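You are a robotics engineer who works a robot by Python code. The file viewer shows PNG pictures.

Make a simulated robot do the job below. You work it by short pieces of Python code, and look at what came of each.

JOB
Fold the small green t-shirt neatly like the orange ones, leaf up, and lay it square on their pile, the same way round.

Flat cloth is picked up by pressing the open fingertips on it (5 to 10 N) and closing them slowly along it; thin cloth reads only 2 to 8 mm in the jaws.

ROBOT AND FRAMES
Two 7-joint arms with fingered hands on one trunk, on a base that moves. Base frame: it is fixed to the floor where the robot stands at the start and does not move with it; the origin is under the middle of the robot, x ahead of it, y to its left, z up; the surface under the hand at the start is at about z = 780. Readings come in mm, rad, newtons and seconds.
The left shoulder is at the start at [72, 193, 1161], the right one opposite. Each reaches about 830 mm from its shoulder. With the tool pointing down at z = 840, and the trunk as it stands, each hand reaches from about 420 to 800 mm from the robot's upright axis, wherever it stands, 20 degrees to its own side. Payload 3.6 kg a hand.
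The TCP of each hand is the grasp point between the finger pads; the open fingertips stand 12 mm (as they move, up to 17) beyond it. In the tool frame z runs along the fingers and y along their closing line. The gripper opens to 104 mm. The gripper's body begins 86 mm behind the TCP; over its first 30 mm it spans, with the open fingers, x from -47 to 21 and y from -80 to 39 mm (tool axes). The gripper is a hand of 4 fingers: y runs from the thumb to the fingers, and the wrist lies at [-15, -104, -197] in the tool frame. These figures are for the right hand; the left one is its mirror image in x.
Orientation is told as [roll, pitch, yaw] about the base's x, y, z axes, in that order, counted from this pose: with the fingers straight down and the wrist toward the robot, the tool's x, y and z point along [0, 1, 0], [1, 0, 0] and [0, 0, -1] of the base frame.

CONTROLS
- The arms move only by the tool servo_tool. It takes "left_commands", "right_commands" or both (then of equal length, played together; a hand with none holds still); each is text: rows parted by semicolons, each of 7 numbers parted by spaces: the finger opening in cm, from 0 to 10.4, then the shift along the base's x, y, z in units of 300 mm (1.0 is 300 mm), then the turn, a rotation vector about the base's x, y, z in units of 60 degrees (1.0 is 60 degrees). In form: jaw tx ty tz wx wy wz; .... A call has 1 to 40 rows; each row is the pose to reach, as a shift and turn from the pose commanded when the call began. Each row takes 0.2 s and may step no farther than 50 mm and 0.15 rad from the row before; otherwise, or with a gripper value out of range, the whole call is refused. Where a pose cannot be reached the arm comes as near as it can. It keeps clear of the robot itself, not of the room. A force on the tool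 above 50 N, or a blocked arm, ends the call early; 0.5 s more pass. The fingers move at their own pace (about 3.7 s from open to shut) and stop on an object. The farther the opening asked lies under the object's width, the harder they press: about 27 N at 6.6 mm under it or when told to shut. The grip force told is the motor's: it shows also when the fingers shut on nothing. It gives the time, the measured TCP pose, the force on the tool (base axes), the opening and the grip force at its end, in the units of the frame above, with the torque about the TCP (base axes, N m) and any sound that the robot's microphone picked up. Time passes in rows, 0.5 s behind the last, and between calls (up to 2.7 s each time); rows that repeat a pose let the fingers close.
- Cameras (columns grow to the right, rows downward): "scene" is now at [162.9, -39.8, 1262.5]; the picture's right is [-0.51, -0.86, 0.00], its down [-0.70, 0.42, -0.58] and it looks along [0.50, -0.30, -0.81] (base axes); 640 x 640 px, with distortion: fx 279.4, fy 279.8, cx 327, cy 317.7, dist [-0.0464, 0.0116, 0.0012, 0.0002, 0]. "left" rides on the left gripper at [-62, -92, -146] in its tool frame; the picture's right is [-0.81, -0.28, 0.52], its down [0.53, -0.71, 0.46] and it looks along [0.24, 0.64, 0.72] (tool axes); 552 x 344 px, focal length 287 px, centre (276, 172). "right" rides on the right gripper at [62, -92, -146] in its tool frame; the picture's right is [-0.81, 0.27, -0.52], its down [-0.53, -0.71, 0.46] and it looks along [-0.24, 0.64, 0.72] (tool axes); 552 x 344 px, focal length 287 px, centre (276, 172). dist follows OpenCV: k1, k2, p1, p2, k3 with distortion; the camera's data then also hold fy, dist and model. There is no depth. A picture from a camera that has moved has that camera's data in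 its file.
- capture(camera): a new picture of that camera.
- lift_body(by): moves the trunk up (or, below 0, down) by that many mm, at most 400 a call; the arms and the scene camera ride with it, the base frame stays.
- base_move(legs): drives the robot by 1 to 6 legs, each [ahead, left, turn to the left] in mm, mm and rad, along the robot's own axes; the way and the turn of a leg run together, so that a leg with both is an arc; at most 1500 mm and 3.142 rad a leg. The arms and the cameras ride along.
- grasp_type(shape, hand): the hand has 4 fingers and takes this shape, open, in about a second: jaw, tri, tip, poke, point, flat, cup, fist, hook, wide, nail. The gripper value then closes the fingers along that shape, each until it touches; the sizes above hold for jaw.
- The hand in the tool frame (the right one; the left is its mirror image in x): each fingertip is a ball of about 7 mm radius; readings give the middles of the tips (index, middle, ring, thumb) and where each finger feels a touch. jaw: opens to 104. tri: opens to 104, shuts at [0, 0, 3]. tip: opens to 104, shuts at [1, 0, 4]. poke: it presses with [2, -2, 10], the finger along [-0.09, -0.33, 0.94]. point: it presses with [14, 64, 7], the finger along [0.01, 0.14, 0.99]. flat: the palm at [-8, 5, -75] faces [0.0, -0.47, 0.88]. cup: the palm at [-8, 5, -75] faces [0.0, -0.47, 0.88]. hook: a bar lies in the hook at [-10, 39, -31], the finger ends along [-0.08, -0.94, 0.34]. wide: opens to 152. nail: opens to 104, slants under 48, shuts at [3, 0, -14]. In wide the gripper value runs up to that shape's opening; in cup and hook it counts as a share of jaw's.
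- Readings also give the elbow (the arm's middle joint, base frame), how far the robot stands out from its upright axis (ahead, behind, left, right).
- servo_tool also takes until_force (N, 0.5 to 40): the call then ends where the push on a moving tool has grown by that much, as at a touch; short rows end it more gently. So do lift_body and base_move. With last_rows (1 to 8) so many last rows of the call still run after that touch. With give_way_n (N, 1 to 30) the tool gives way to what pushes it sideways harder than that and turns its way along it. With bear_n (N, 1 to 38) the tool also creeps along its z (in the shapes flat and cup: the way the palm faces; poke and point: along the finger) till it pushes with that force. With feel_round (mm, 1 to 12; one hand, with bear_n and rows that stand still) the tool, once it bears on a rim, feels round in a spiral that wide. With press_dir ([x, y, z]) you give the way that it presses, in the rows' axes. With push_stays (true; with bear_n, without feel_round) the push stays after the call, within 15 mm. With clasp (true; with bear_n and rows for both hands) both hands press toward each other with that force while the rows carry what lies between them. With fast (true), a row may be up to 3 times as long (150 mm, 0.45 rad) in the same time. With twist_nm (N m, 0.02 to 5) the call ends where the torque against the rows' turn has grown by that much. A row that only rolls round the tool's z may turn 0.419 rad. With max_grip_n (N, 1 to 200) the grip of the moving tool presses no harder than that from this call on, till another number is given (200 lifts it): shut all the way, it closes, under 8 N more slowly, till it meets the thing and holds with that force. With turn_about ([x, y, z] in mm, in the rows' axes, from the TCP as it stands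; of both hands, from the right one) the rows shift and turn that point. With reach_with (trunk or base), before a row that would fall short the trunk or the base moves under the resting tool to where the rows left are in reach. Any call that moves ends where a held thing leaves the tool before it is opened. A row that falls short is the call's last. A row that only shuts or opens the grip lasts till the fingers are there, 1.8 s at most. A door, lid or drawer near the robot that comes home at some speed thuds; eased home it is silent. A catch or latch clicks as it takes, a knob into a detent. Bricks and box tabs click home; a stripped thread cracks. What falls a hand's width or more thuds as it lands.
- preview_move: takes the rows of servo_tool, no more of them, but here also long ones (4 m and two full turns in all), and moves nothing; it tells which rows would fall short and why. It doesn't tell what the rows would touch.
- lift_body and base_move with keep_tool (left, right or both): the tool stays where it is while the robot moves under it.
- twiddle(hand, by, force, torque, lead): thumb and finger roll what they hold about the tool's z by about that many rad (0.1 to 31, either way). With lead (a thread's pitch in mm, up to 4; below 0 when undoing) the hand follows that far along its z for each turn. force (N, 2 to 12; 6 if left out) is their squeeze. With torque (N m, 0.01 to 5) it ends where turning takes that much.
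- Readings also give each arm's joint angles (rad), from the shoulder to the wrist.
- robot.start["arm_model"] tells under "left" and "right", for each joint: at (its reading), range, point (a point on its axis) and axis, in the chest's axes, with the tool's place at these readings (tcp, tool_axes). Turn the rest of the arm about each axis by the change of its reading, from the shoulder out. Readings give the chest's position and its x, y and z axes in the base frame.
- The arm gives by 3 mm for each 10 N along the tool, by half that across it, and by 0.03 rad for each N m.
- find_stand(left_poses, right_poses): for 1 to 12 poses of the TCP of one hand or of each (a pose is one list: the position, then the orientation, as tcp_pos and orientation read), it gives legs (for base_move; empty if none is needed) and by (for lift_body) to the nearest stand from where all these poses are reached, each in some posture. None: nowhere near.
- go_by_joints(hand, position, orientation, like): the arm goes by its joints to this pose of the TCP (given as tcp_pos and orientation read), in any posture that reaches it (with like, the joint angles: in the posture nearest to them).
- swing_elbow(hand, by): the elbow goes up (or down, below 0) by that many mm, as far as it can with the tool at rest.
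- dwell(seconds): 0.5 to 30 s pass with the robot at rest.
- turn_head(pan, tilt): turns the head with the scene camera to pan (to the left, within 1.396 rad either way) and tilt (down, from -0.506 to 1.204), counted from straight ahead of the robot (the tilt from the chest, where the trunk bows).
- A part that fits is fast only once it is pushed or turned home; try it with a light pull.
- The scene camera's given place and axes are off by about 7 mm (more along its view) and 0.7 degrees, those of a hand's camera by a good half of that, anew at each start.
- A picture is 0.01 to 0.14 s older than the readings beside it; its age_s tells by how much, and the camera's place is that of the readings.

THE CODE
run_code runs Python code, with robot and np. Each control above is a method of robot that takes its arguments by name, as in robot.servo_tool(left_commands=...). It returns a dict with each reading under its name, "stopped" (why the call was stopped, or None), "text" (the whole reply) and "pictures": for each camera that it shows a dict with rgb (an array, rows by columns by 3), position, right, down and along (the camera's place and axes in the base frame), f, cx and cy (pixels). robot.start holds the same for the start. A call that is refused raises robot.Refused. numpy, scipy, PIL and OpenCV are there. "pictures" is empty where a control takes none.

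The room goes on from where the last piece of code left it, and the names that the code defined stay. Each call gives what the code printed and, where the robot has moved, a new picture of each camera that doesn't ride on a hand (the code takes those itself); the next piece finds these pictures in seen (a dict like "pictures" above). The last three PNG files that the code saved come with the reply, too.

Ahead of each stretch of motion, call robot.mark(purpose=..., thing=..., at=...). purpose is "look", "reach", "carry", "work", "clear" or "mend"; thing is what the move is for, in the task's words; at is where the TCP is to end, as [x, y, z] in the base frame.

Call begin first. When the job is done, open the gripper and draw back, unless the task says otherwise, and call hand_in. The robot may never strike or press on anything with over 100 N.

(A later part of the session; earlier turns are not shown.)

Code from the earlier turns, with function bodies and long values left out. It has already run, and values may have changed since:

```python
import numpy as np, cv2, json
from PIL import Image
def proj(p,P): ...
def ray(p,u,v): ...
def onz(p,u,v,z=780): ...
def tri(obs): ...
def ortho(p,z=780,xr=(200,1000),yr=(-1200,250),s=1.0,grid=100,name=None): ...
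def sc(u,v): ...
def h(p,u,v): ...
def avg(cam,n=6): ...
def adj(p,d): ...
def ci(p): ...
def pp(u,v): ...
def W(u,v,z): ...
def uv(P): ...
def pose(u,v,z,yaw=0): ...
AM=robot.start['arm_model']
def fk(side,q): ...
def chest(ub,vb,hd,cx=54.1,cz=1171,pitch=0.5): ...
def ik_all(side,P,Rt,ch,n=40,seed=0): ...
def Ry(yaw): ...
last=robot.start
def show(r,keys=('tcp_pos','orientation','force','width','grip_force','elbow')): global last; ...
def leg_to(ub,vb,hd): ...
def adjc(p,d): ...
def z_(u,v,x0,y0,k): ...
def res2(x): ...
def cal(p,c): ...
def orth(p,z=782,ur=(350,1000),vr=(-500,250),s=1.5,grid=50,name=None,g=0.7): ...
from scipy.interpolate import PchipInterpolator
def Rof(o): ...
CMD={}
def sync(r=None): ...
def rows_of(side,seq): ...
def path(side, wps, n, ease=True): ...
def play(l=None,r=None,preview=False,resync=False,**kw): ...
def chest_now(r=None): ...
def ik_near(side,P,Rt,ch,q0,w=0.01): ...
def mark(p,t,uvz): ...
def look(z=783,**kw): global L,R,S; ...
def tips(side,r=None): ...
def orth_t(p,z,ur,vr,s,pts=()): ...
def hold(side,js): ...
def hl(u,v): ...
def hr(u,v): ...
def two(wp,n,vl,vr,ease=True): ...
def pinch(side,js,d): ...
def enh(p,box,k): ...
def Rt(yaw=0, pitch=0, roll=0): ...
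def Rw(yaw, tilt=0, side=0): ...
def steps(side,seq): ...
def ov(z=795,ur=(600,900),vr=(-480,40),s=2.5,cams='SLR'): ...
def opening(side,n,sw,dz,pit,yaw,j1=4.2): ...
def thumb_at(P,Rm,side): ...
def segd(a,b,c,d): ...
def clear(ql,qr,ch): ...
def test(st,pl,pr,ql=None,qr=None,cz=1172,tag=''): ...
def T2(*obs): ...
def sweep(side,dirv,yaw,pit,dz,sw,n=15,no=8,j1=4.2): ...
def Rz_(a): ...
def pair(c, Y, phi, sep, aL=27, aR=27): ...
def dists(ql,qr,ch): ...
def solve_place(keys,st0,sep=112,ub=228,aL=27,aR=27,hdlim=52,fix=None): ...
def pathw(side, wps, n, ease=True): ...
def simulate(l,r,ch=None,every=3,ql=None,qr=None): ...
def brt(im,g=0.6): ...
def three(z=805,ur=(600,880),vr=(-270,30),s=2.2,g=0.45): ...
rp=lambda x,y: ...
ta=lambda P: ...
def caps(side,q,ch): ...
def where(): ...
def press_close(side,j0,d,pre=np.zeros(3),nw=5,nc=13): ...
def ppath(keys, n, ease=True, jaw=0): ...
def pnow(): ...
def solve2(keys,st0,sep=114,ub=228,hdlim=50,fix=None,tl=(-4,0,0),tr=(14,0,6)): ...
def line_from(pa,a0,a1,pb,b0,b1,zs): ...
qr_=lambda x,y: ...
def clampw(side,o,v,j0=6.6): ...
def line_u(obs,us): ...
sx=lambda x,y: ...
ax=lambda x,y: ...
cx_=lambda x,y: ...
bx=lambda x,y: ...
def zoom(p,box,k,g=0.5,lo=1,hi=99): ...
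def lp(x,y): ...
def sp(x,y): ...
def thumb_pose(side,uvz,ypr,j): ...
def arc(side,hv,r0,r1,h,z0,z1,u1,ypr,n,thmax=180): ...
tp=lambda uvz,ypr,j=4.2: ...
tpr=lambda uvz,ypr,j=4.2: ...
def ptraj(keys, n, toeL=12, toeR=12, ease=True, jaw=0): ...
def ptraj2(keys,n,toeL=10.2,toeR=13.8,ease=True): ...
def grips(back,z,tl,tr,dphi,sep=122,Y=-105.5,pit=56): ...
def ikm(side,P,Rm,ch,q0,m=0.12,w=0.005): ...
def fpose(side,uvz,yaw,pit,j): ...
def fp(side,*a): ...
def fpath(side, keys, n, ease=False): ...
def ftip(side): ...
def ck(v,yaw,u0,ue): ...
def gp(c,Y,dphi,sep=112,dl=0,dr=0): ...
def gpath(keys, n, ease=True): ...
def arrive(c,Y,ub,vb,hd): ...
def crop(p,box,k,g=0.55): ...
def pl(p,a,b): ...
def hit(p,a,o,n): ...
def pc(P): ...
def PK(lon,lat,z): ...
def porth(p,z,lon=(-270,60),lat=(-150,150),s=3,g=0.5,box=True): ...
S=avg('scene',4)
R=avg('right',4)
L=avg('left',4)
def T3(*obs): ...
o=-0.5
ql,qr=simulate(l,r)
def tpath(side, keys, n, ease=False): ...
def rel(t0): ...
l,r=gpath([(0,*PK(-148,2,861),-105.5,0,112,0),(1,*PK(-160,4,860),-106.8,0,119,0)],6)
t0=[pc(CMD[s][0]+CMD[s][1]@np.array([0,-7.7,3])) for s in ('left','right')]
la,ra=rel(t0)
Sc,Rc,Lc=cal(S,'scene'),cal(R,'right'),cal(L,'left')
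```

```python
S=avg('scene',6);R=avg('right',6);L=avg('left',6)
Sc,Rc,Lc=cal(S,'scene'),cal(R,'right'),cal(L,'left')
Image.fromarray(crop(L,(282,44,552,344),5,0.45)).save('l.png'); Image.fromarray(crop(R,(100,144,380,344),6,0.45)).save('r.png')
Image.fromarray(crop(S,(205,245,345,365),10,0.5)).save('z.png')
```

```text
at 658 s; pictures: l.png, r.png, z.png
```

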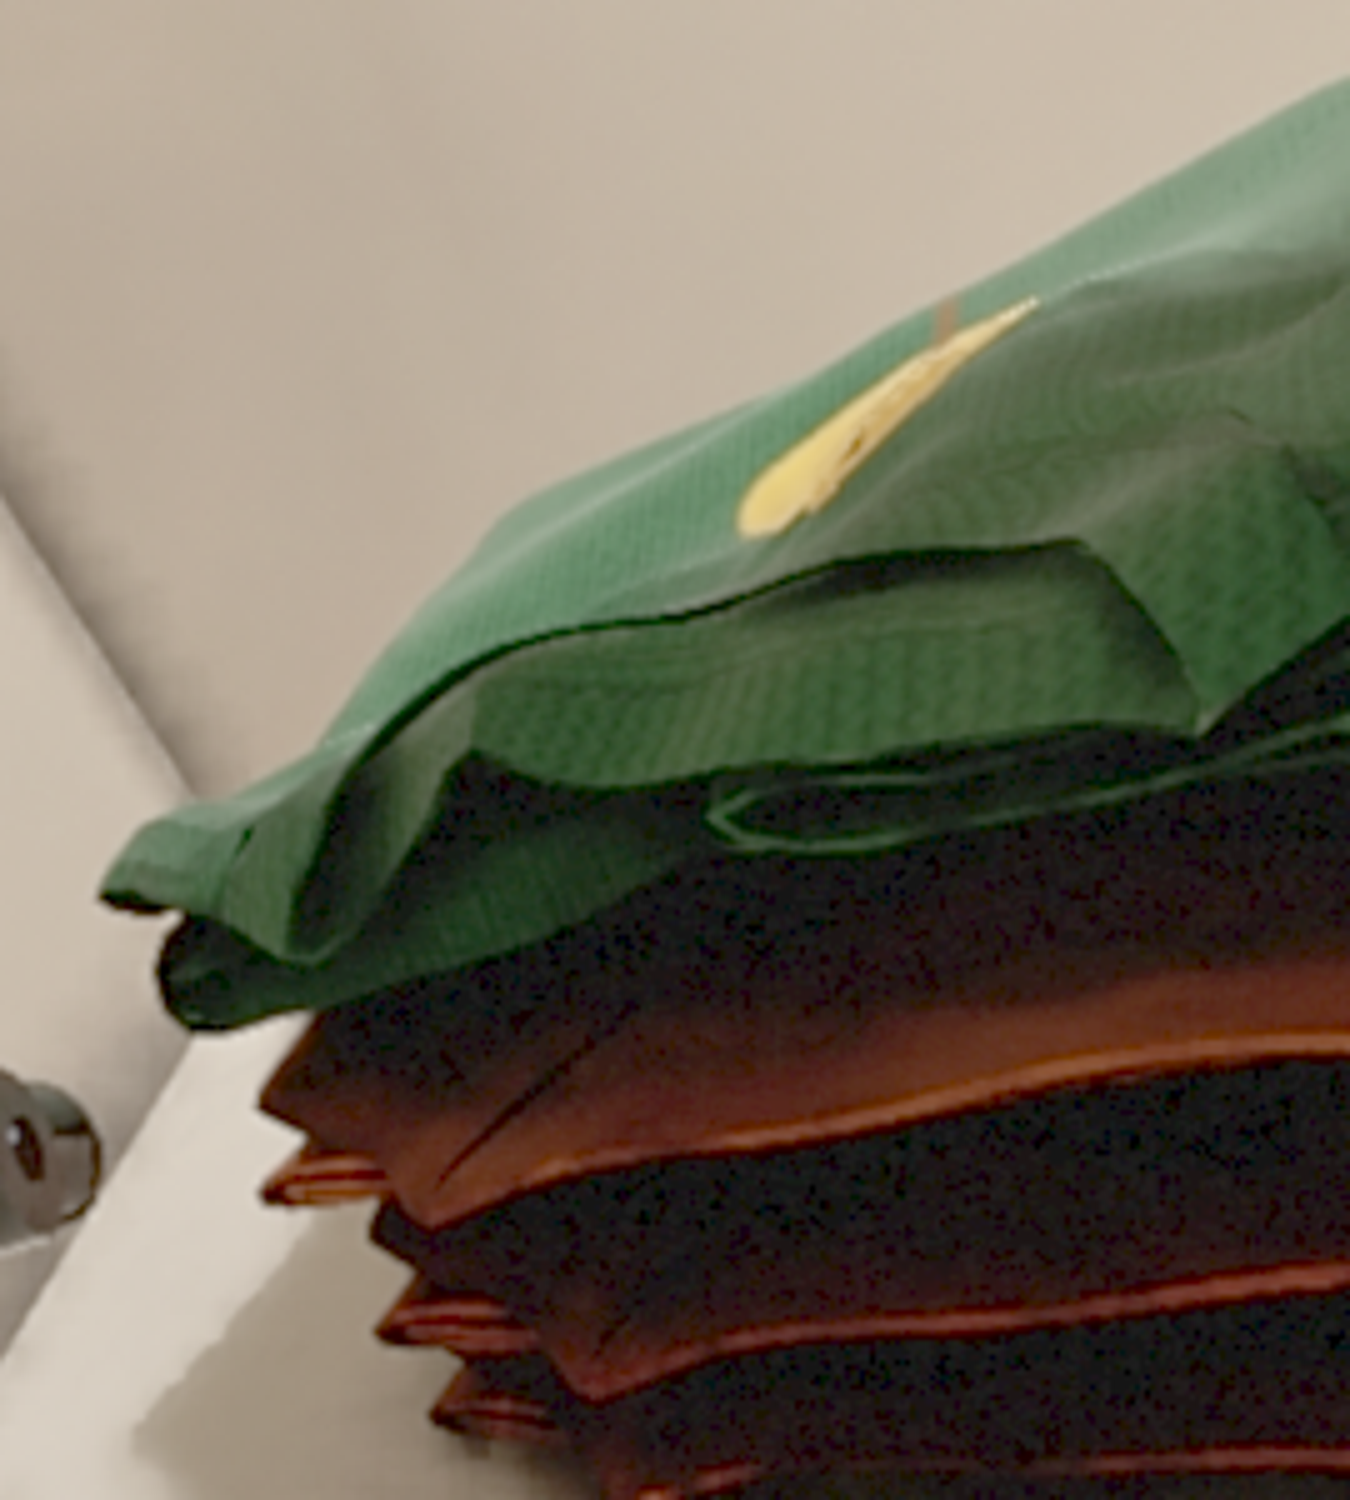

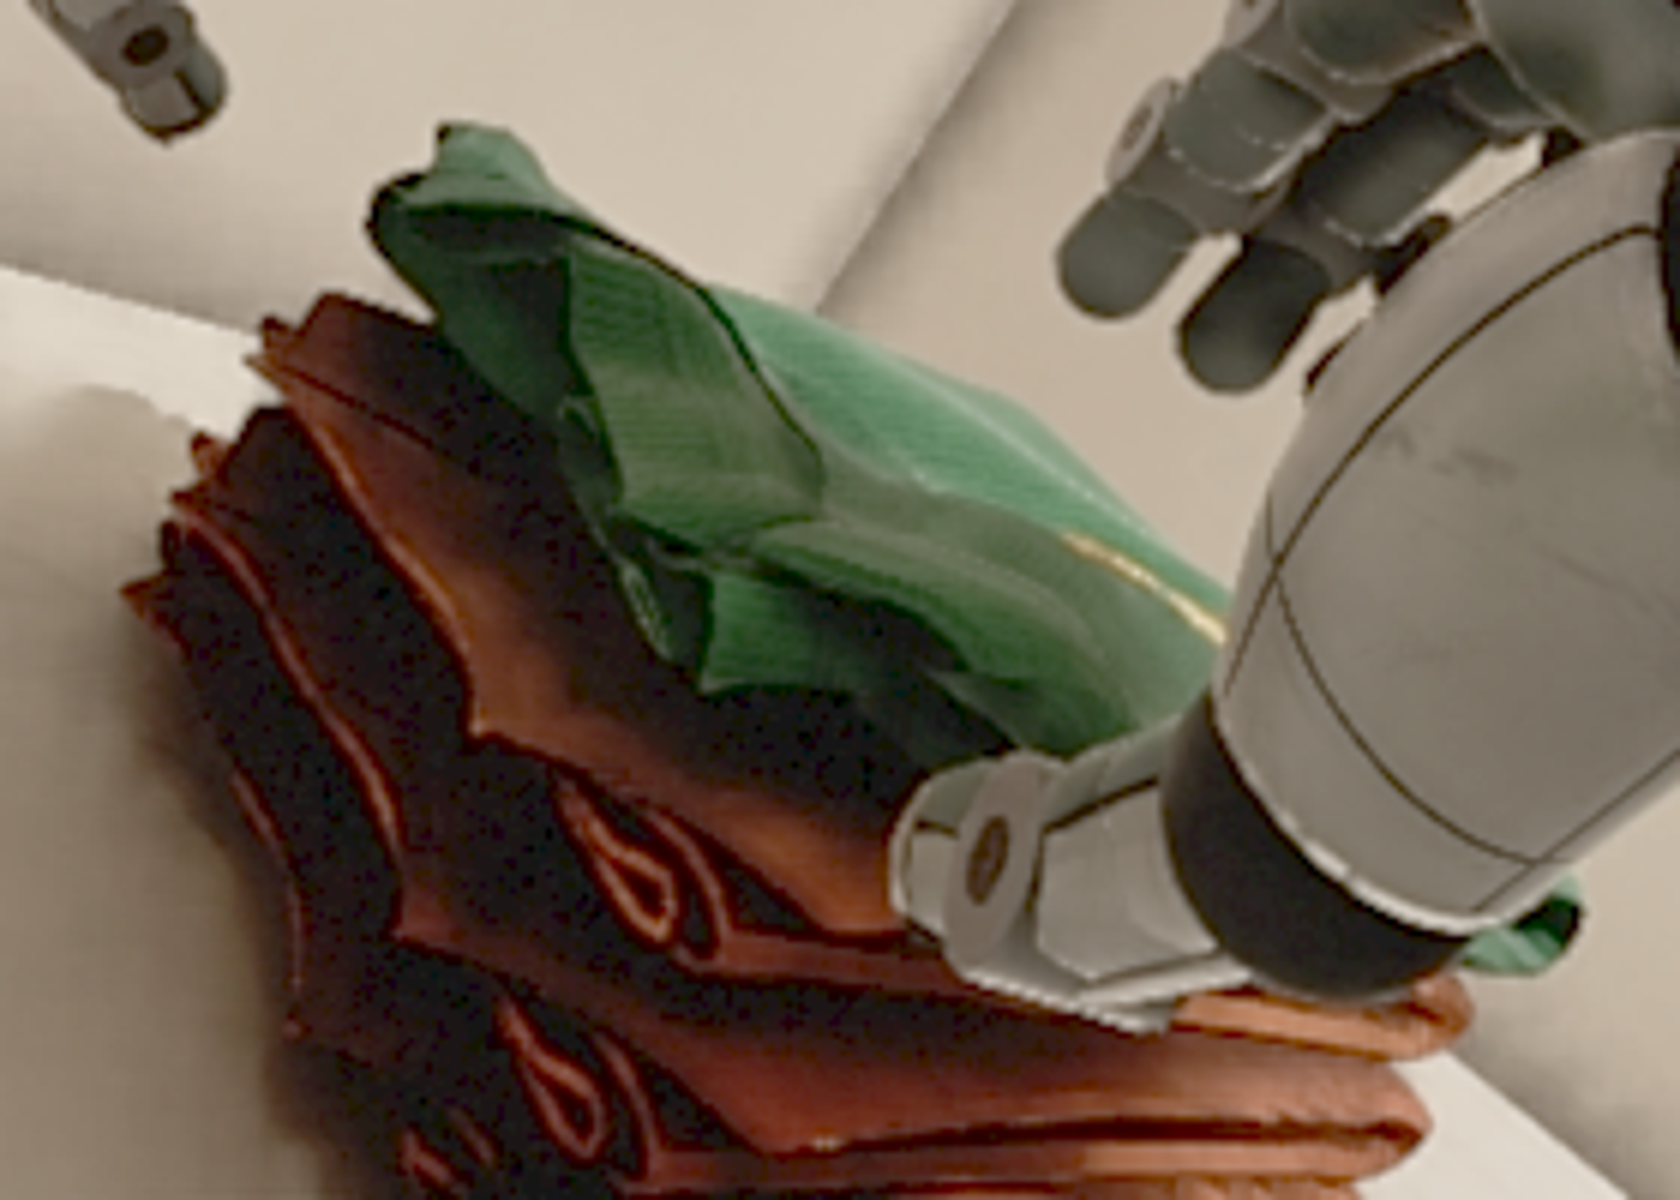

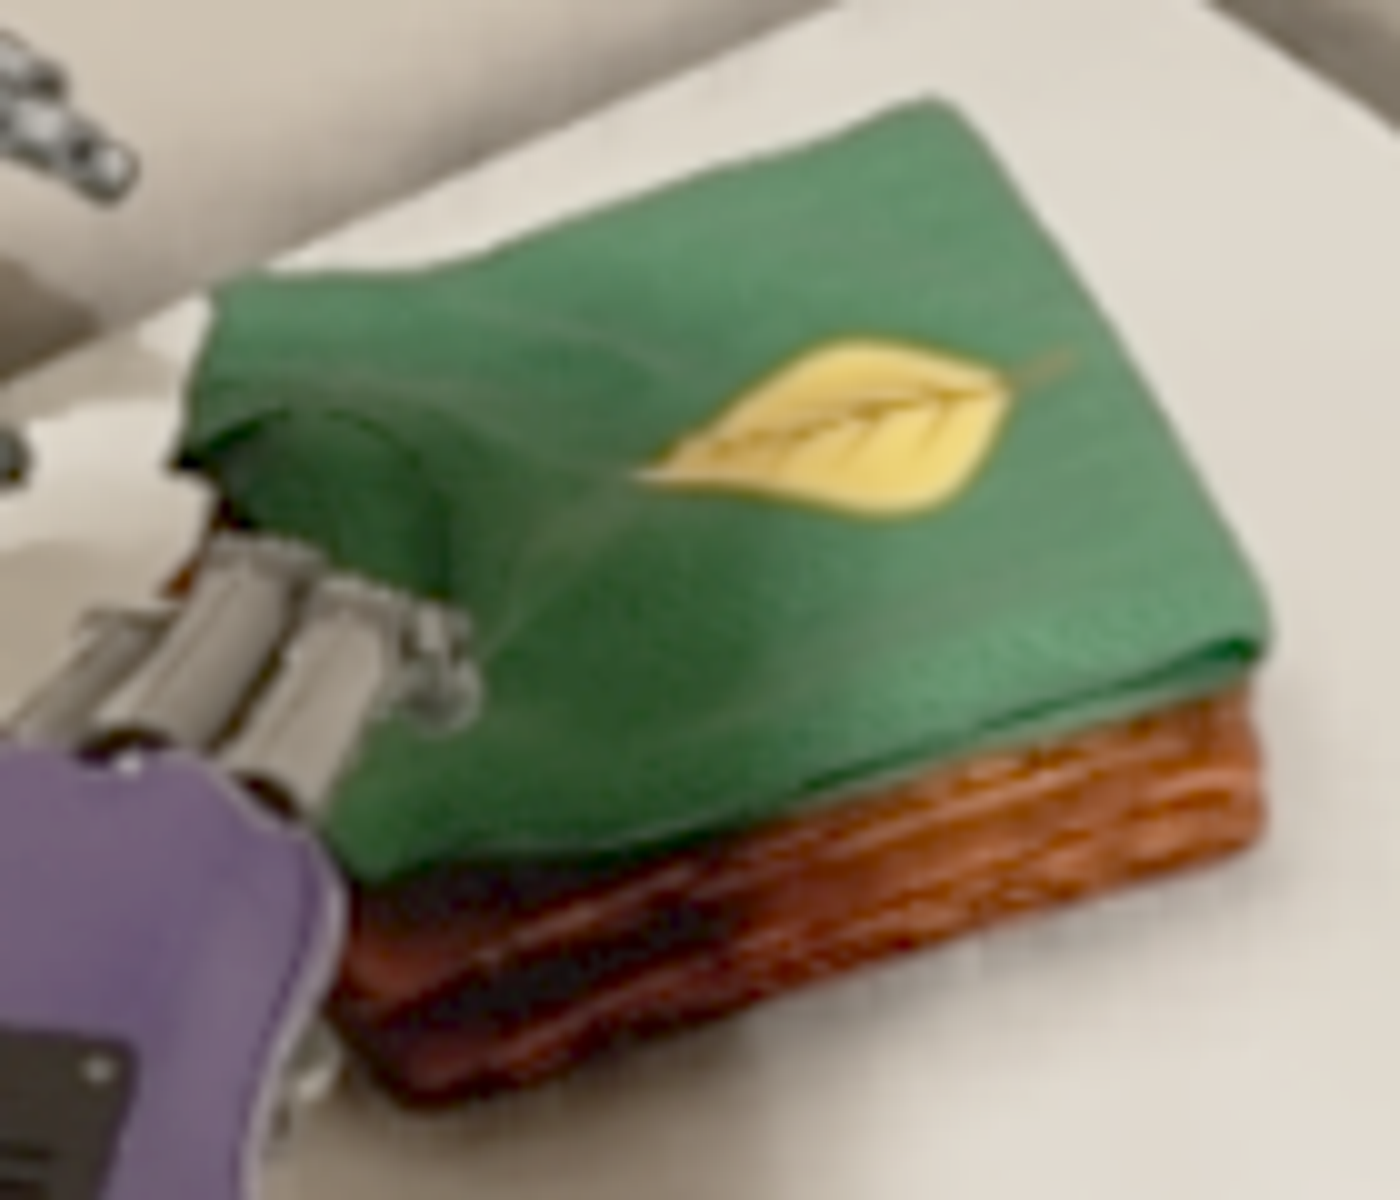

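```python
Lp=lambda x,y:(Lc,282+x/5+o,44+y/5+o); Rp=lambda x,y:(Rc,100+x/6+o,144+y/6+o); Sp=lambda x,y:(Sc,205+x/10+o,245+y/10+o)
print('far shoulder',T3(Lp(100,890),Rp(443,128),Sp(220,290)))
print('far neck pt',T3(Lp(305,960),Rp(385,207),Sp(172,465)))
print('near neck pt',T3(Lp(1203,733),Rp(715,570)))
print('back collar kink',T3(Lp(472,750),Rp(570,255)))
print('front collar kink',T3(Lp(1078,542),Rp(820,515)))
print('hem loop',T3(Lp(710,815),Rp(563,405)))
print('hem far',T3(Lp(160,975),Rp(368,225)))
print('orange far neck',T3(Lp(430,1225),Rp(248,360),Sp(165,592)))
print('orange far shoulder',T3(Lp(260,1102),Rp(328,295)))
print('leaf far side',T3(Lp(742,520),Sp(860,340)))
print('leaf near side',T3(Lp(1035,302),Sp(890,517)))
print('leaf stem',T3(Lp(950,303),Sp(1075,352)))
print('leaf base',T3(Lp(942,345),Sp(1008,388)))
print('far fold corner',T3(Lp(510,510),Rp(1005,400),Sp(935,97)))
print('near fold hole',T3(Rp(1563,915),Sp(1240,648)))
```

```text
far shoulder (array([-180.1,   93.5,  874.5]), array([0.5, 0.6, 0.2]))
far neck pt (array([-202.1,   51. ,  862.4]), array([2.8, 2. , 1.6]))
near neck pt (array([-181.4,  -37. ,  849.8]), array([3.1, 3.1]))
back collar kink (array([-189.6,   20.8,  873.8]), array([0.3, 0.3]))
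front collar kink (array([-166.2,  -34.5,  863.9]), array([0.9, 0.9]))
hem loop (array([-188. ,    2.5,  856.3]), array([0.3, 0.3]))
hem far (array([-183.5,   89.4,  855.9]), array([4.3, 4.3]))
orange far neck (array([-212.2,   46.1,  832.3]), array([1.5, 0.4, 1.3]))
orange far shoulder (array([-186.7,   82.4,  838.5]), array([0.3, 0.3]))
leaf far side (array([-49.4,  27.9, 862.7]), array([0.5, 0.5]))
leaf near side (array([-64.7, -32.6, 871.4]), array([4.1, 4.1]))
leaf stem (array([-12. , -11.9, 876.2]), array([0.7, 0.7]))
leaf base (array([-27.8, -10.4, 871.2]), array([0., 0.]))
far fold corner (array([ -9.4,  83. , 882. ]), array([1.5, 1.8, 0.6]))
near fold hole (array([ -12.4, -100.3,  865.9]), array([1., 1.]))
at 658 s; pictures: none, as the robot has not moved
```

```python
mark('reach','folded green t-shirt',PK(-165,0,830))
res=robot.grasp_type(shape='flat',hand='right'); show(res); print(res['right_fingertips'],res['right_width']); look()
```

```text
t 659.3 stopped None
left uvz [ 873.1 -619.6  889.8] ori [0.002, -0.904, -1.564] F [-1.3, 0.5, -0.5] w 53.1 g 0.2 elb [ 679. -213. 1084.] q [1.641, 1.028, -1.724, 1.293, 0.925, 0.609, 0.468]
right uvz [ 695.  -589.4  890.4] ori [-0.003, -0.904, -1.068] F [0.7, 0.6, -0.4] w 96.0 g 0.1 elb [ 344. -654.  937.] q [1.211, -0.176, -1.573, 1.466, -0.841, -1.745, 1.518]
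robot x, y, heading [110.3, -433.6, -0.95]; stands out [690.0, 260.0, 530.0, 260.0]; chest position [139.1, -479.7, 1174.5]; 
[[11.1, 91.1, -19.3], [-10.7, 100.2, -13.2], [-31.8, 90.1, -17.5], [47.1, 53.1, -45.5]] 96.0
at 659 s; pictures: scene, h.png, s.png
```

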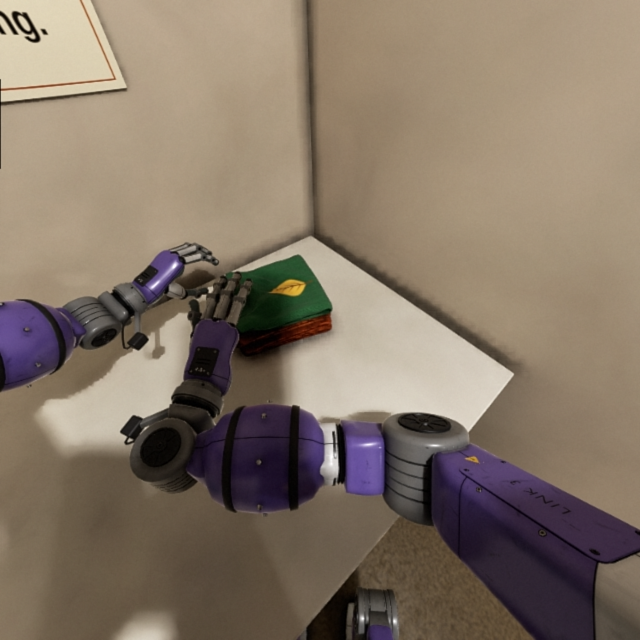

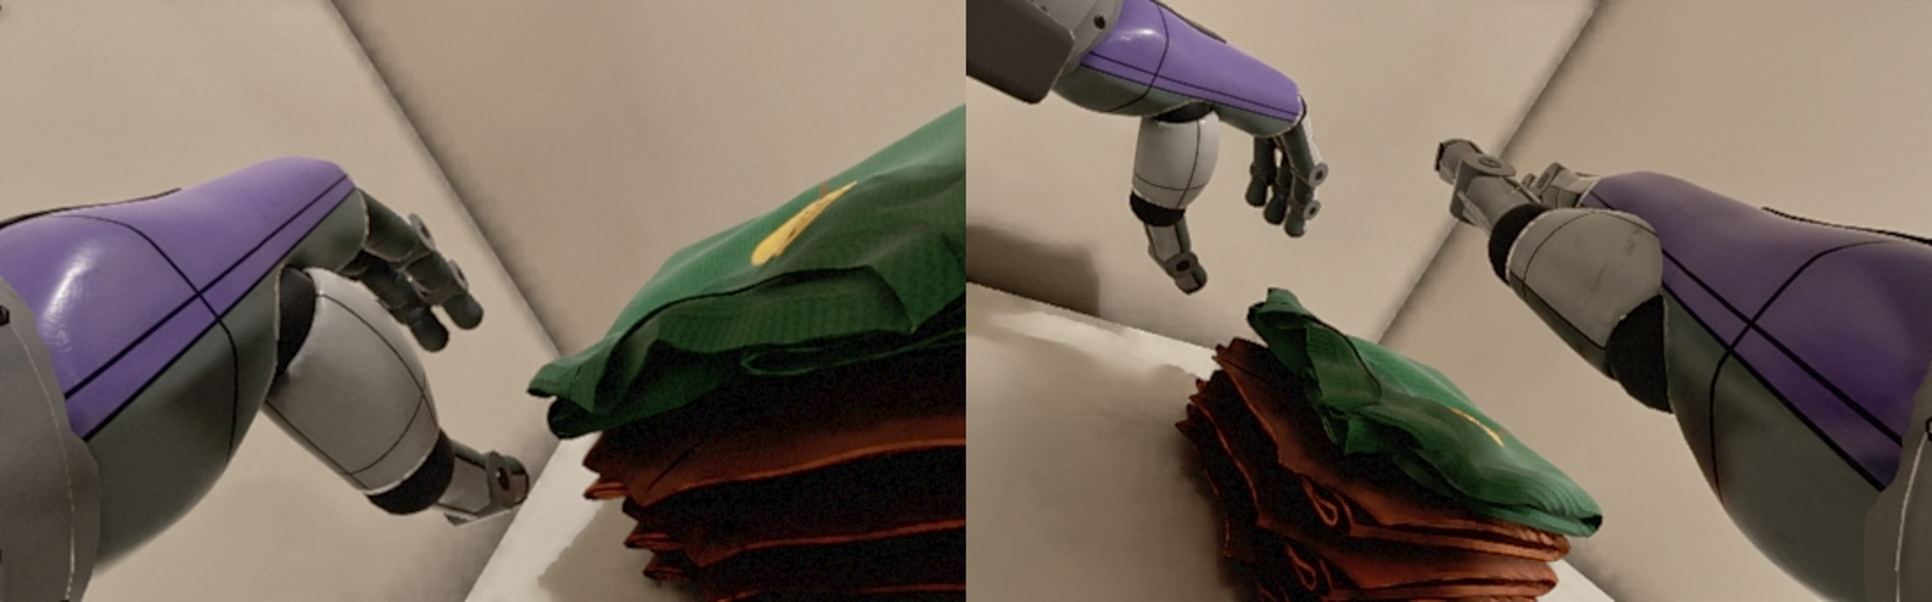

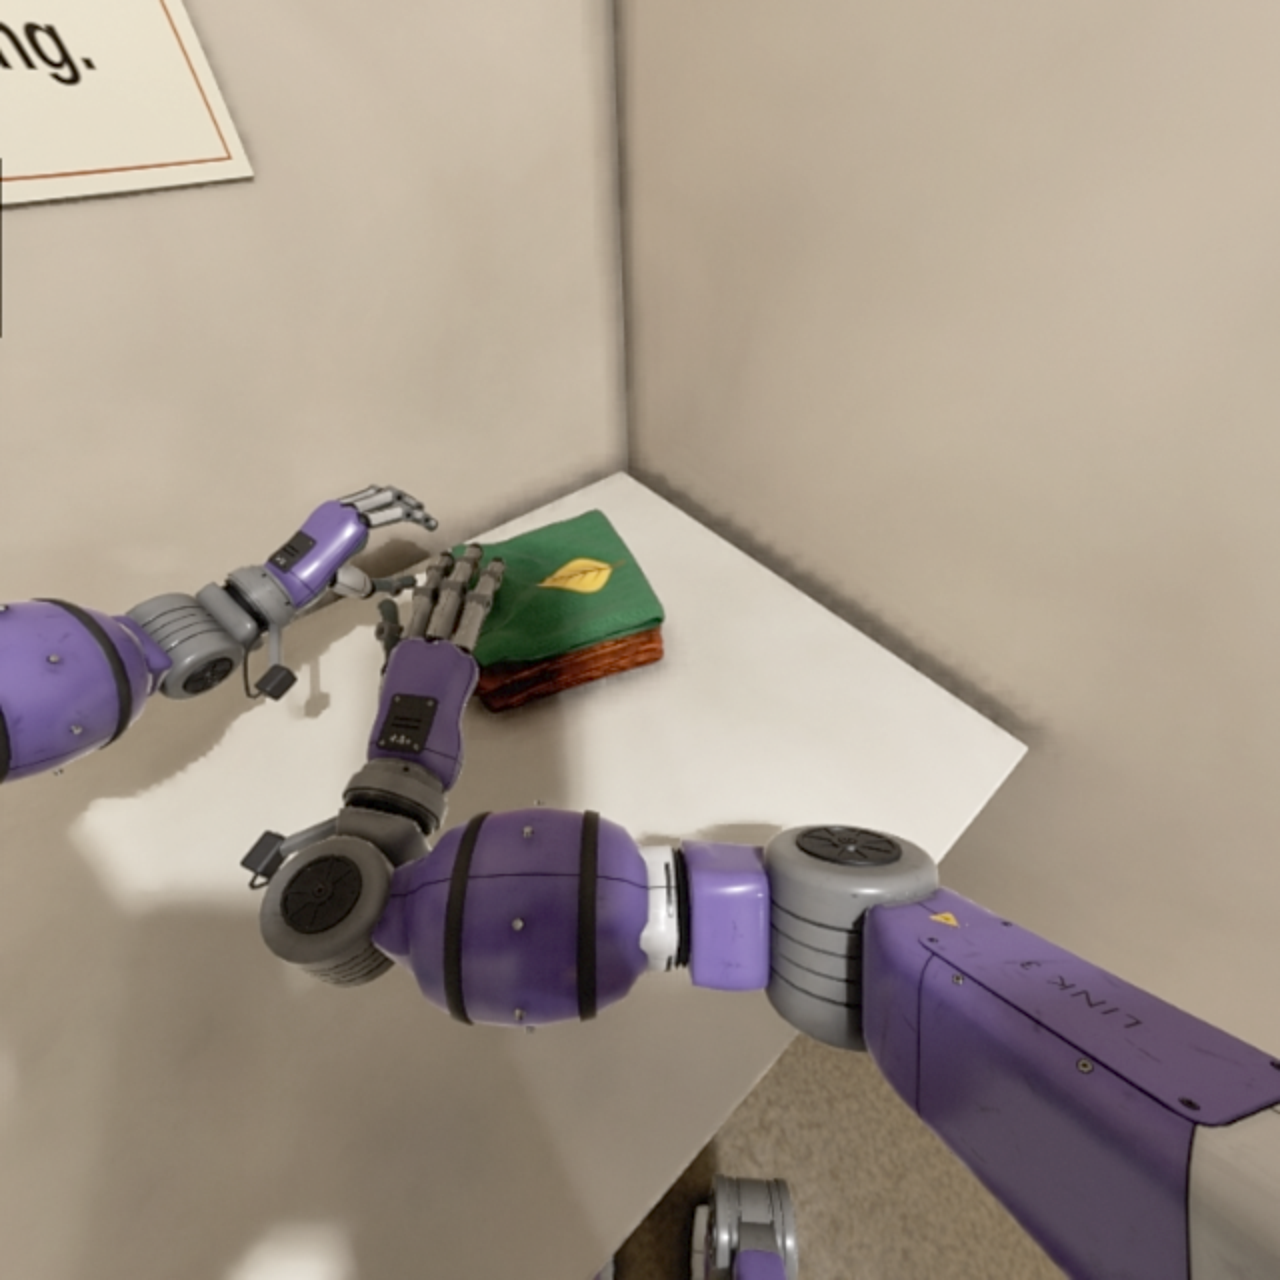

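```python
MT=np.array([-10.7,100.2,-13.2])
def mpath(keys,n,ease=True):
    # keys: frac, lon, lat, z of middle tip centre, yaw rel pile, pitch
    X=np.array([k[1:] for k in keys],float); f=PchipInterpolator([k[0] for k in keys],X); s=np.arange(1,n+1)/n
    if ease: s=0.5*s+0.5*(3*s**2-2*s**3)
    out=[]
    for x in f(s):
        Rm=Rt(x[3]-105.5,x[4],0); out.append((W(*PK(*x[:3]))-Rm@MT,Rm,10.4))
    return out
mnow=lambda:pc(CMD['right'][0]+CMD['right'][1]@MT)
print(mnow(),pc(CMD['left'][0]))
ra=mpath([(0,*mnow(),58,52),(0.65,-165,62,925,85,36),(1,-165,78,888,90,33)],11)
la=pathw('left',[(0,(0,0,0),(30-105.5,52,0),5.5),(0.4,PK(-290,68,925),(32-105.5,46,0),7),(1,PK(-345,50,975),(36-105.5,34,0),9)],11)
dn=mpath([(0,-165,78,888,90,33),(1,-165,78,849,90,33)],8,ease=False)
print(steps('left',la),steps('right',ra))
for q in ra+dn[-1:]:
    print([pc(q[0]+q[1]@np.array(t)).round().tolist() for t in ([-10.7,100,-13],[-8,5,-75],[25,-25,-80],[-10,-52,-120],[62,-92,-146])])
play(la+la[-1:]*8,ra+dn,preview=True); simulate(la+la[-1:]*8,ra+dn)
```

```text
[-165.5  -65.8  977.6] [-221.3   75.7  890.5]
(np.float64(18.856199882546353), 0.039121147034028005) (np.float64(17.995014132423343), 0.0954381582574707)
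[[-165.0, -49.0, 974.0], [-220.0, -143.0, 940.0], [-260.0, -148.0, 921.0], [-252.0, -207.0, 926.0], [-337.0, -212.0, 912.0]]
[[-165.0, -28.0, 968.0], [-213.0, -127.0, 940.0], [-253.0, -135.0, 921.0], [-241.0, -193.0, 928.0], [-326.0, -206.0, 916.0]]
[[-165.0, -5.0, 961.0], [-205.0, -109.0, 938.0], [-245.0, -121.0, 921.0], [-228.0, -177.0, 930.0], [-311.0, -197.0, 920.0]]
[[-165.0, 18.0, 953.0], [-197.0, -90.0, 935.0], [-235.0, -106.0, 919.0], [-214.0, -160.0, 931.0], [-296.0, -187.0, 923.0]]
[[-165.0, 38.0, 943.0], [-189.0, -72.0, 931.0], [-226.0, -92.0, 916.0], [-200.0, -144.0, 930.0], [-280.0, -177.0, 924.0]]
[[-165.0, 53.0, 933.0], [-182.0, -58.0, 925.0], [-218.0, -81.0, 911.0], [-189.0, -131.0, 926.0], [-266.0, -169.0, 923.0]]
[[-165.0, 63.0, 923.0], [-177.0, -50.0, 918.0], [-212.0, -74.0, 904.0], [-181.0, -122.0, 921.0], [-256.0, -164.0, 919.0]]
[[-165.0, 70.0, 913.0], [-173.0, -43.0, 910.0], [-207.0, -69.0, 897.0], [-174.0, -116.0, 914.0], [-248.0, -160.0, 913.0]]
[[-165.0, 75.0, 903.0], [-170.0, -38.0, 902.0], [-204.0, -66.0, 889.0], [-170.0, -111.0, 907.0], [-243.0, -157.0, 907.0]]
[[-165.0, 77.0, 894.0], [-168.0, -36.0, 894.0], [-202.0, -64.0, 882.0], [-167.0, -108.0, 900.0], [-239.0, -156.0, 900.0]]
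[[-165.0, 78.0, 888.0], [-168.0, -36.0, 888.0], [-201.0, -63.0, 876.0], [-166.0, -108.0, 895.0], [-238.0, -156.0, 895.0]]
[[-165.0, 78.0, 849.0], [-168.0, -36.0, 849.0], [-201.0, -63.0, 837.0], [-166.0, -108.0, 856.0], [-238.0, -156.0, 856.0]]
every row is in reach
left fingertips at the last pose, as now bent (base frame): [[735.0, -722.0, 991.0], [752.0, -720.0, 991.0], [768.0, -716.0, 994.0], [734.0, -664.0, 953.0]]
right fingertips at the last pose, as now bent (base frame): [[674.0, -836.0, 849.0], [673.0, -861.0, 848.0], [654.0, -874.0, 846.0], [651.0, -783.0, 851.0]]
0 0.0 [ 1.7  1.1 -1.7  1.3  0.9  0.6  0.5] 0.0 [ 1.2 -0.1 -1.6  1.5 -0.8 -1.7  1.5] arm-arm 104 cam/palm vl -148 vr -721 umax 921 zmin 880
3 0.0 [ 1.8  1.2 -1.8  1.4  0.8  0.5  0.6] 0.0 [ 1.3 -0.  -1.5  1.5 -0.5 -1.3  1.5] arm-arm 98 fing/fing vl -108 vr -764 umax 930 zmin 895
6 0.0 [ 2.   1.4 -1.9  1.6  0.5  0.4  0.9] 0.0 [ 1.4  0.  -1.4  1.4 -0.3 -1.   1.4] arm-arm 122 fing/fing vl -72 vr -789 umax 931 zmin 889
9 0.0 [ 2.3  1.4 -2.2  1.7  0.1  0.3  1.4] 0.0 [ 1.4  0.  -1.5  1.3 -0.3 -0.9  1.4] arm-arm 151 fing/palm vl -53 vr -793 umax 930 zmin 870
12 0.0 [ 2.5  1.4 -2.3  1.7 -0.1  0.3  1.5] 0.0 [ 1.4  0.  -1.5  1.3 -0.3 -0.8  1.4] arm-arm 161 fing/palm vl -50 vr -788 umax 930 zmin 854
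15 0.0 [ 2.5  1.4 -2.3  1.7 -0.1  0.3  1.5] 0.0 [ 1.4  0.  -1.5  1.2 -0.3 -0.8  1.4] arm-arm 168 fing/palm vl -50 vr -782 umax 930 zmin 840
18 0.0 [ 2.5  1.4 -2.3  1.7 -0.1  0.3  1.5] 0.0 [ 1.4 -0.  -1.5  1.2 -0.4 -0.8  1.5] arm-arm 175 fing/palm vl -50 vr -776 umax 930 zmin 825
at 659 s; pictures: scene
```

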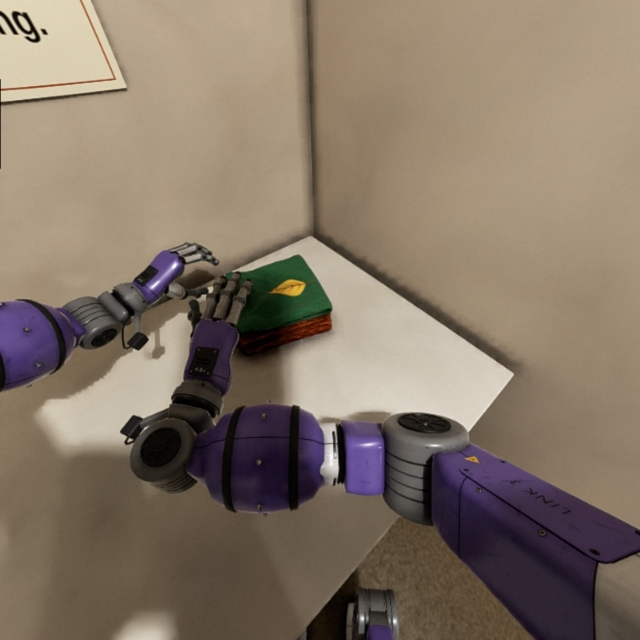

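```python
ra=mpath([(0,*mnow(),58,52),(0.65,-165,60,928,85,35),(1,-166,78,892,90,31)],11)
dn=mpath([(0,-166,78,892,90,31),(1,-166,78,846,90,31)],9,ease=False)
mark('reach','folded green t-shirt',uv(ra[-1][0]))
play(la,ra)
mark('work','folded green t-shirt',uv(dn[-1][0]))
res=play(None,dn,until_force=6); sync(res); print(mnow()); print({k:v for k,v in res.items() if 'touch' in k or 'feel' in k}); look()
```

```text
t 662.9 stopped None
left uvz [ 882.5 -493.6  974.9] ori [0.0, -0.6, -1.451] F [-1.0, 0.5, -0.2] w 89.6 g 0.0 elb [ 636. -104. 1168.] q [2.402, 1.443, -2.218, 1.67, -0.063, 0.279, 1.552]
right uvz [ 787.2 -641.   829.7] ori [0.0, -0.543, -0.511] F [0.9, 0.8, 0.0] w 0.0 g 0.2 elb [ 348. -743.  987.] q [1.454, 0.033, -1.48, 1.323, -0.183, -0.878, 1.358]
robot x, y, heading [110.3, -433.6, -0.95]; stands out [690.0, 260.0, 570.0, 260.0]; chest position [139.2, -479.8, 1174.0]; 
t 665.4 stopped stopped in row 9 (right hand): the force on the tool changed by as much as was asked; the commanded pose now lies on the row's line, as far along as the tool got
left uvz [ 882.  -493.4  975. ] ori [0.0, -0.6, -1.451] F [-1.1, 0.2, -0.3] w 89.6 g 0.1 elb [ 636. -105. 1168.] q [2.402, 1.443, -2.218, 1.67, -0.063, 0.279, 1.552]
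right uvz [ 787.4 -640.8  793.2] ori [0.0, -0.543, -0.511] F [0.9, 1.2, 2.6] w 96.0 g 0.0 elb [ 345. -727.  970.] q [1.386, 0.0, -1.475, 1.21, -0.286, -0.796, 1.407]
robot x, y, heading [110.3, -433.6, -0.95]; stands out [690.0, 260.0, 570.0, 260.0]; chest position [138.8, -479.5, 1174.0]; 
[-167.4   77.8  856.3]
{}
at 665 s; pictures: scene, h.png, s.png
```

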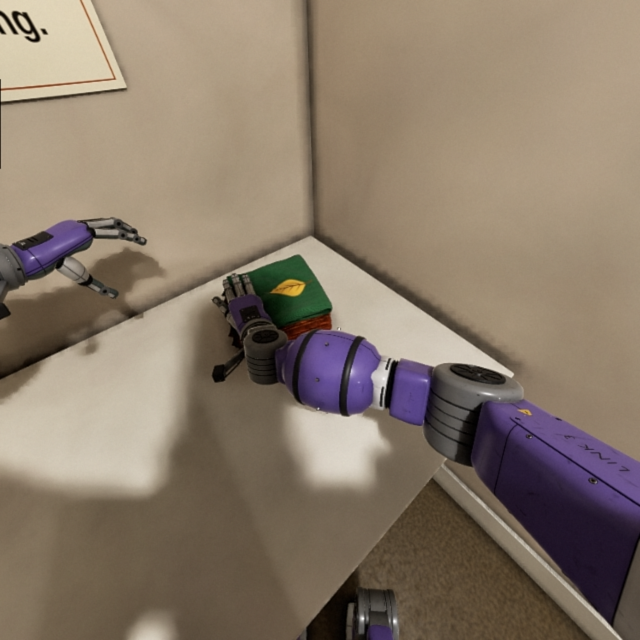

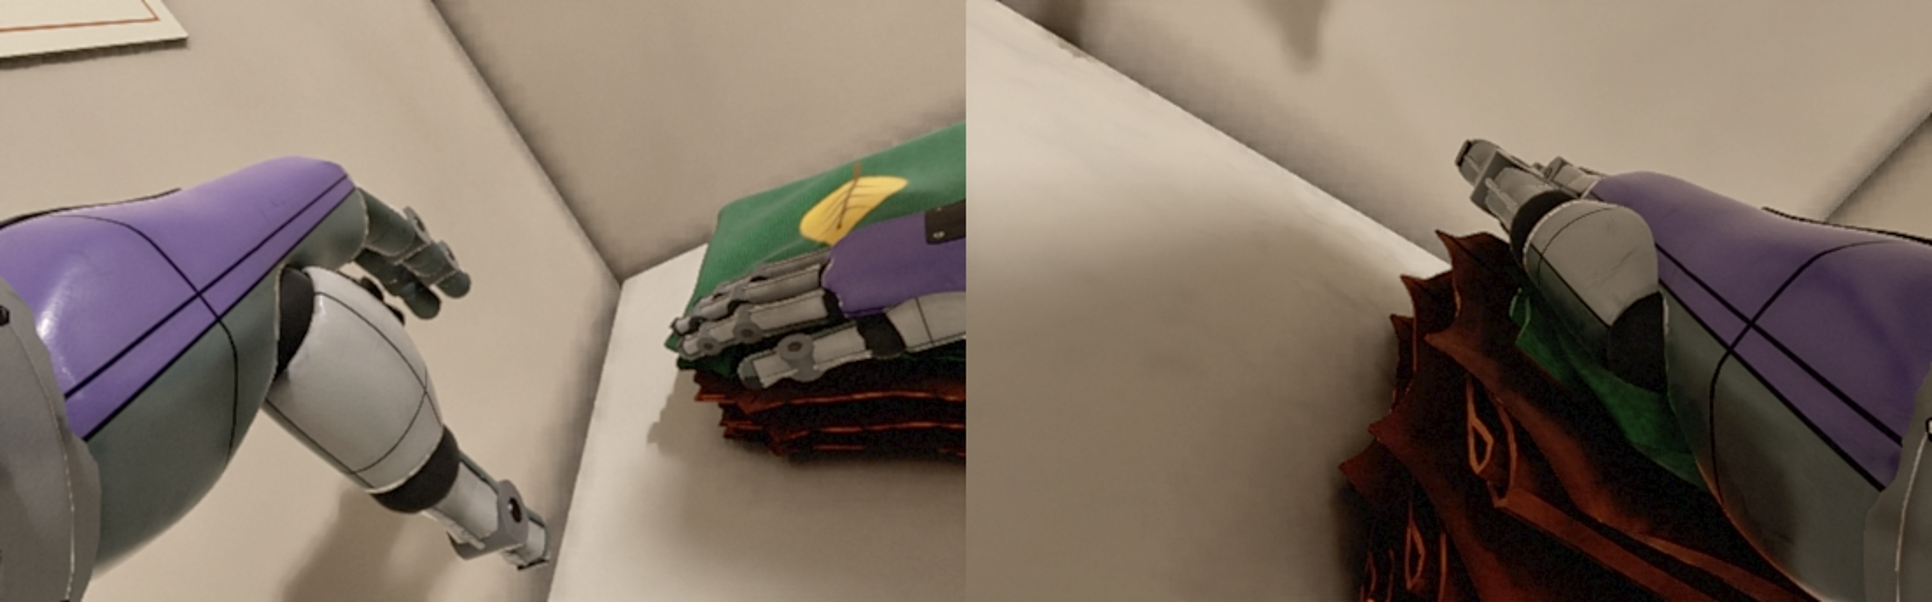

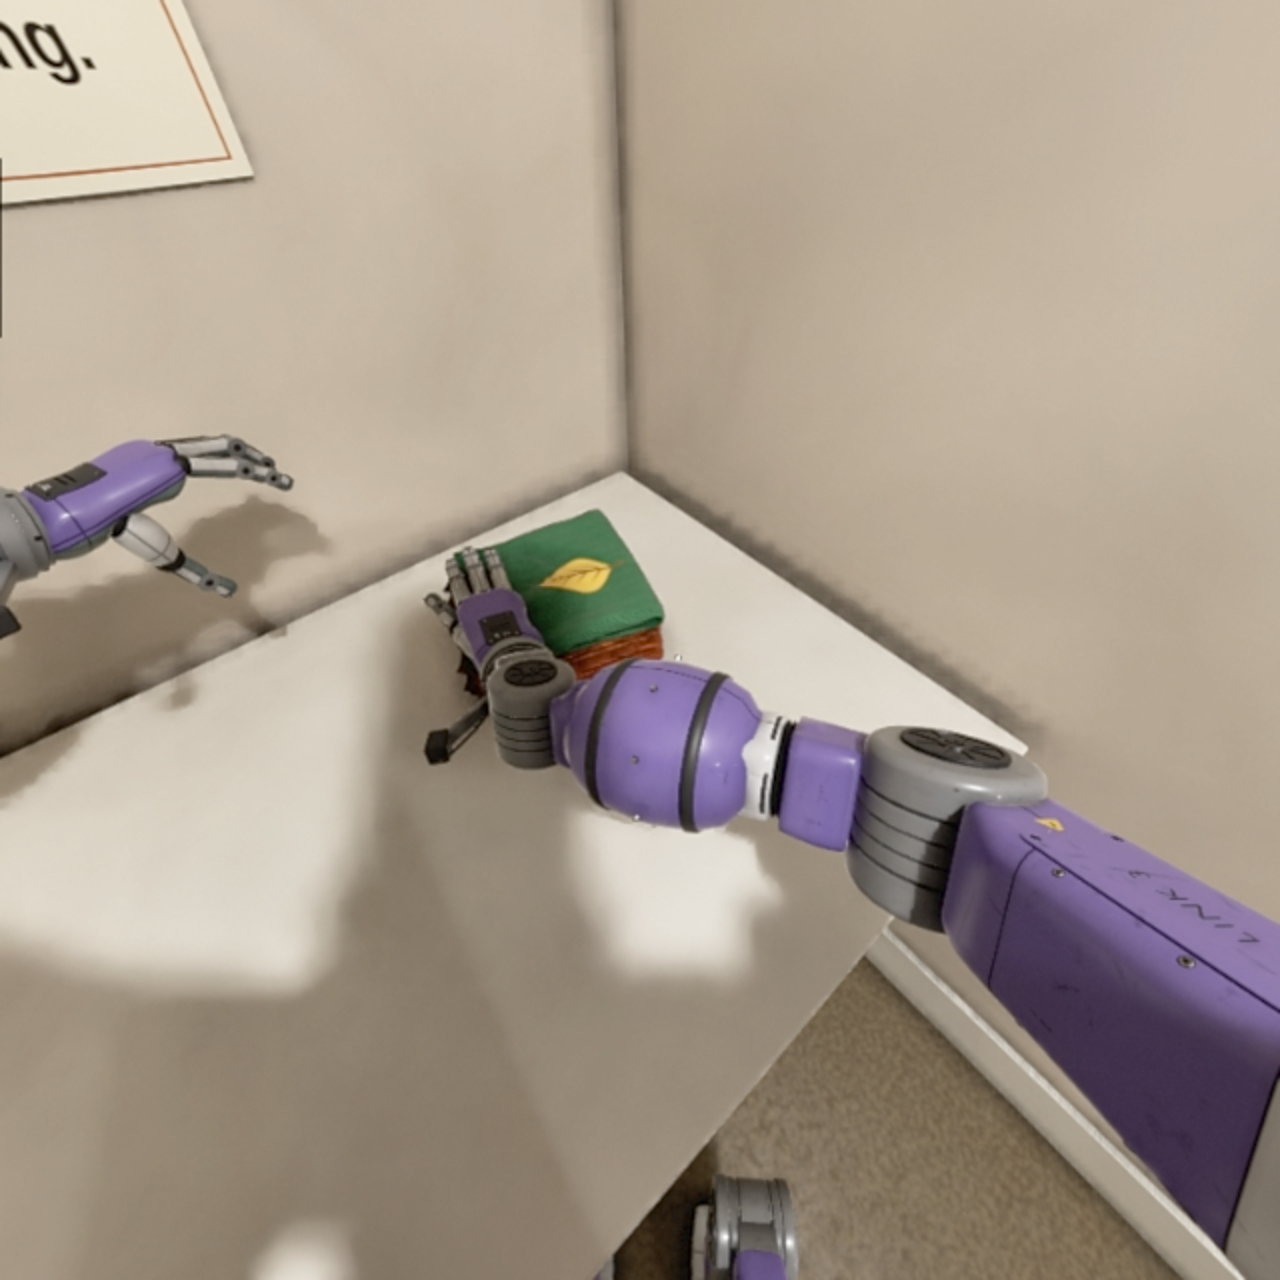

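```python
ra=mpath([(0,*mnow(),90,31),(0.35,-163,77,900,90,31),(0.7,-110,72,925,90,31),(1,-42,70,912,90,31)],10)
print(steps('right',ra)); simulate([(*CMD['left'],9)]*10,ra)
mark('reach','folded green t-shirt',uv(ra[-1][0]))
play(None,ra)
S=avg('scene',4);R=avg('right',4);L=avg('left',4)
Sc,Rc,Lc=cal(S,'scene'),cal(R,'right'),cal(L,'left')
Image.fromarray(crop(L,(352,60,552,280),6,0.45)).save('l.png'); Image.fromarray(crop(R,(0,0,552,344),3,0.45)).save('r.png')
Image.fromarray(crop(S,(205,245,345,365),10,0.5)).save('z.png')
```

```text
(np.float64(24.832967418684582), 0.0028149840608100206)
0 0.0 [ 2.4  1.4 -2.2  1.7 -0.1  0.3  1.6] 0.0 [ 1.4  0.  -1.5  1.2 -0.3 -0.8  1.4] arm-arm 164 fing/palm vl -50 vr -785 umax 931 zmin 850
3 0.0 [ 2.4  1.4 -2.2  1.7 -0.1  0.3  1.6] 0.0 [ 1.5  0.  -1.5  1.4 -0.2 -0.9  1.3] arm-arm 153 fing/palm vl -50 vr -802 umax 931 zmin 886
6 0.0 [ 2.4  1.4 -2.2  1.7 -0.1  0.3  1.6] 0.0 [ 1.5  0.2 -1.4  1.5 -0.1 -0.9  1.3] arm-arm 199 fing/palm vl -50 vr -847 umax 931 zmin 909
9 0.0 [ 2.4  1.4 -2.2  1.7 -0.1  0.3  1.6] 0.0 [ 1.5  0.3 -1.4  1.5 -0.  -0.7  1.3] arm-arm 255 fing/palm vl -50 vr -872 umax 931 zmin 896
t 667.8 stopped None
left uvz [ 882.4 -493.7  974.9] ori [0.0, -0.599, -1.45] F [-1.1, 0.1, -0.4] w 89.6 g 0.0 elb [ 636. -105. 1169.] q [2.4, 1.443, -2.218, 1.669, -0.061, 0.279, 1.55]
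right uvz [ 745.9 -760.3  847.5] ori [0.002, -0.543, -0.511] F [0.8, 0.7, -0.1] w 96.0 g 0.0 elb [ 286. -816. 1004.] q [1.492, 0.339, -1.408, 1.475, -0.051, -0.721, 1.257]
robot x, y, heading [110.3, -433.6, -0.95]; stands out [730.0, 260.0, 570.0, 340.0]; chest position [139.1, -479.8, 1174.3];
at 668 s; pictures: scene, l.png, r.png, z.png
```

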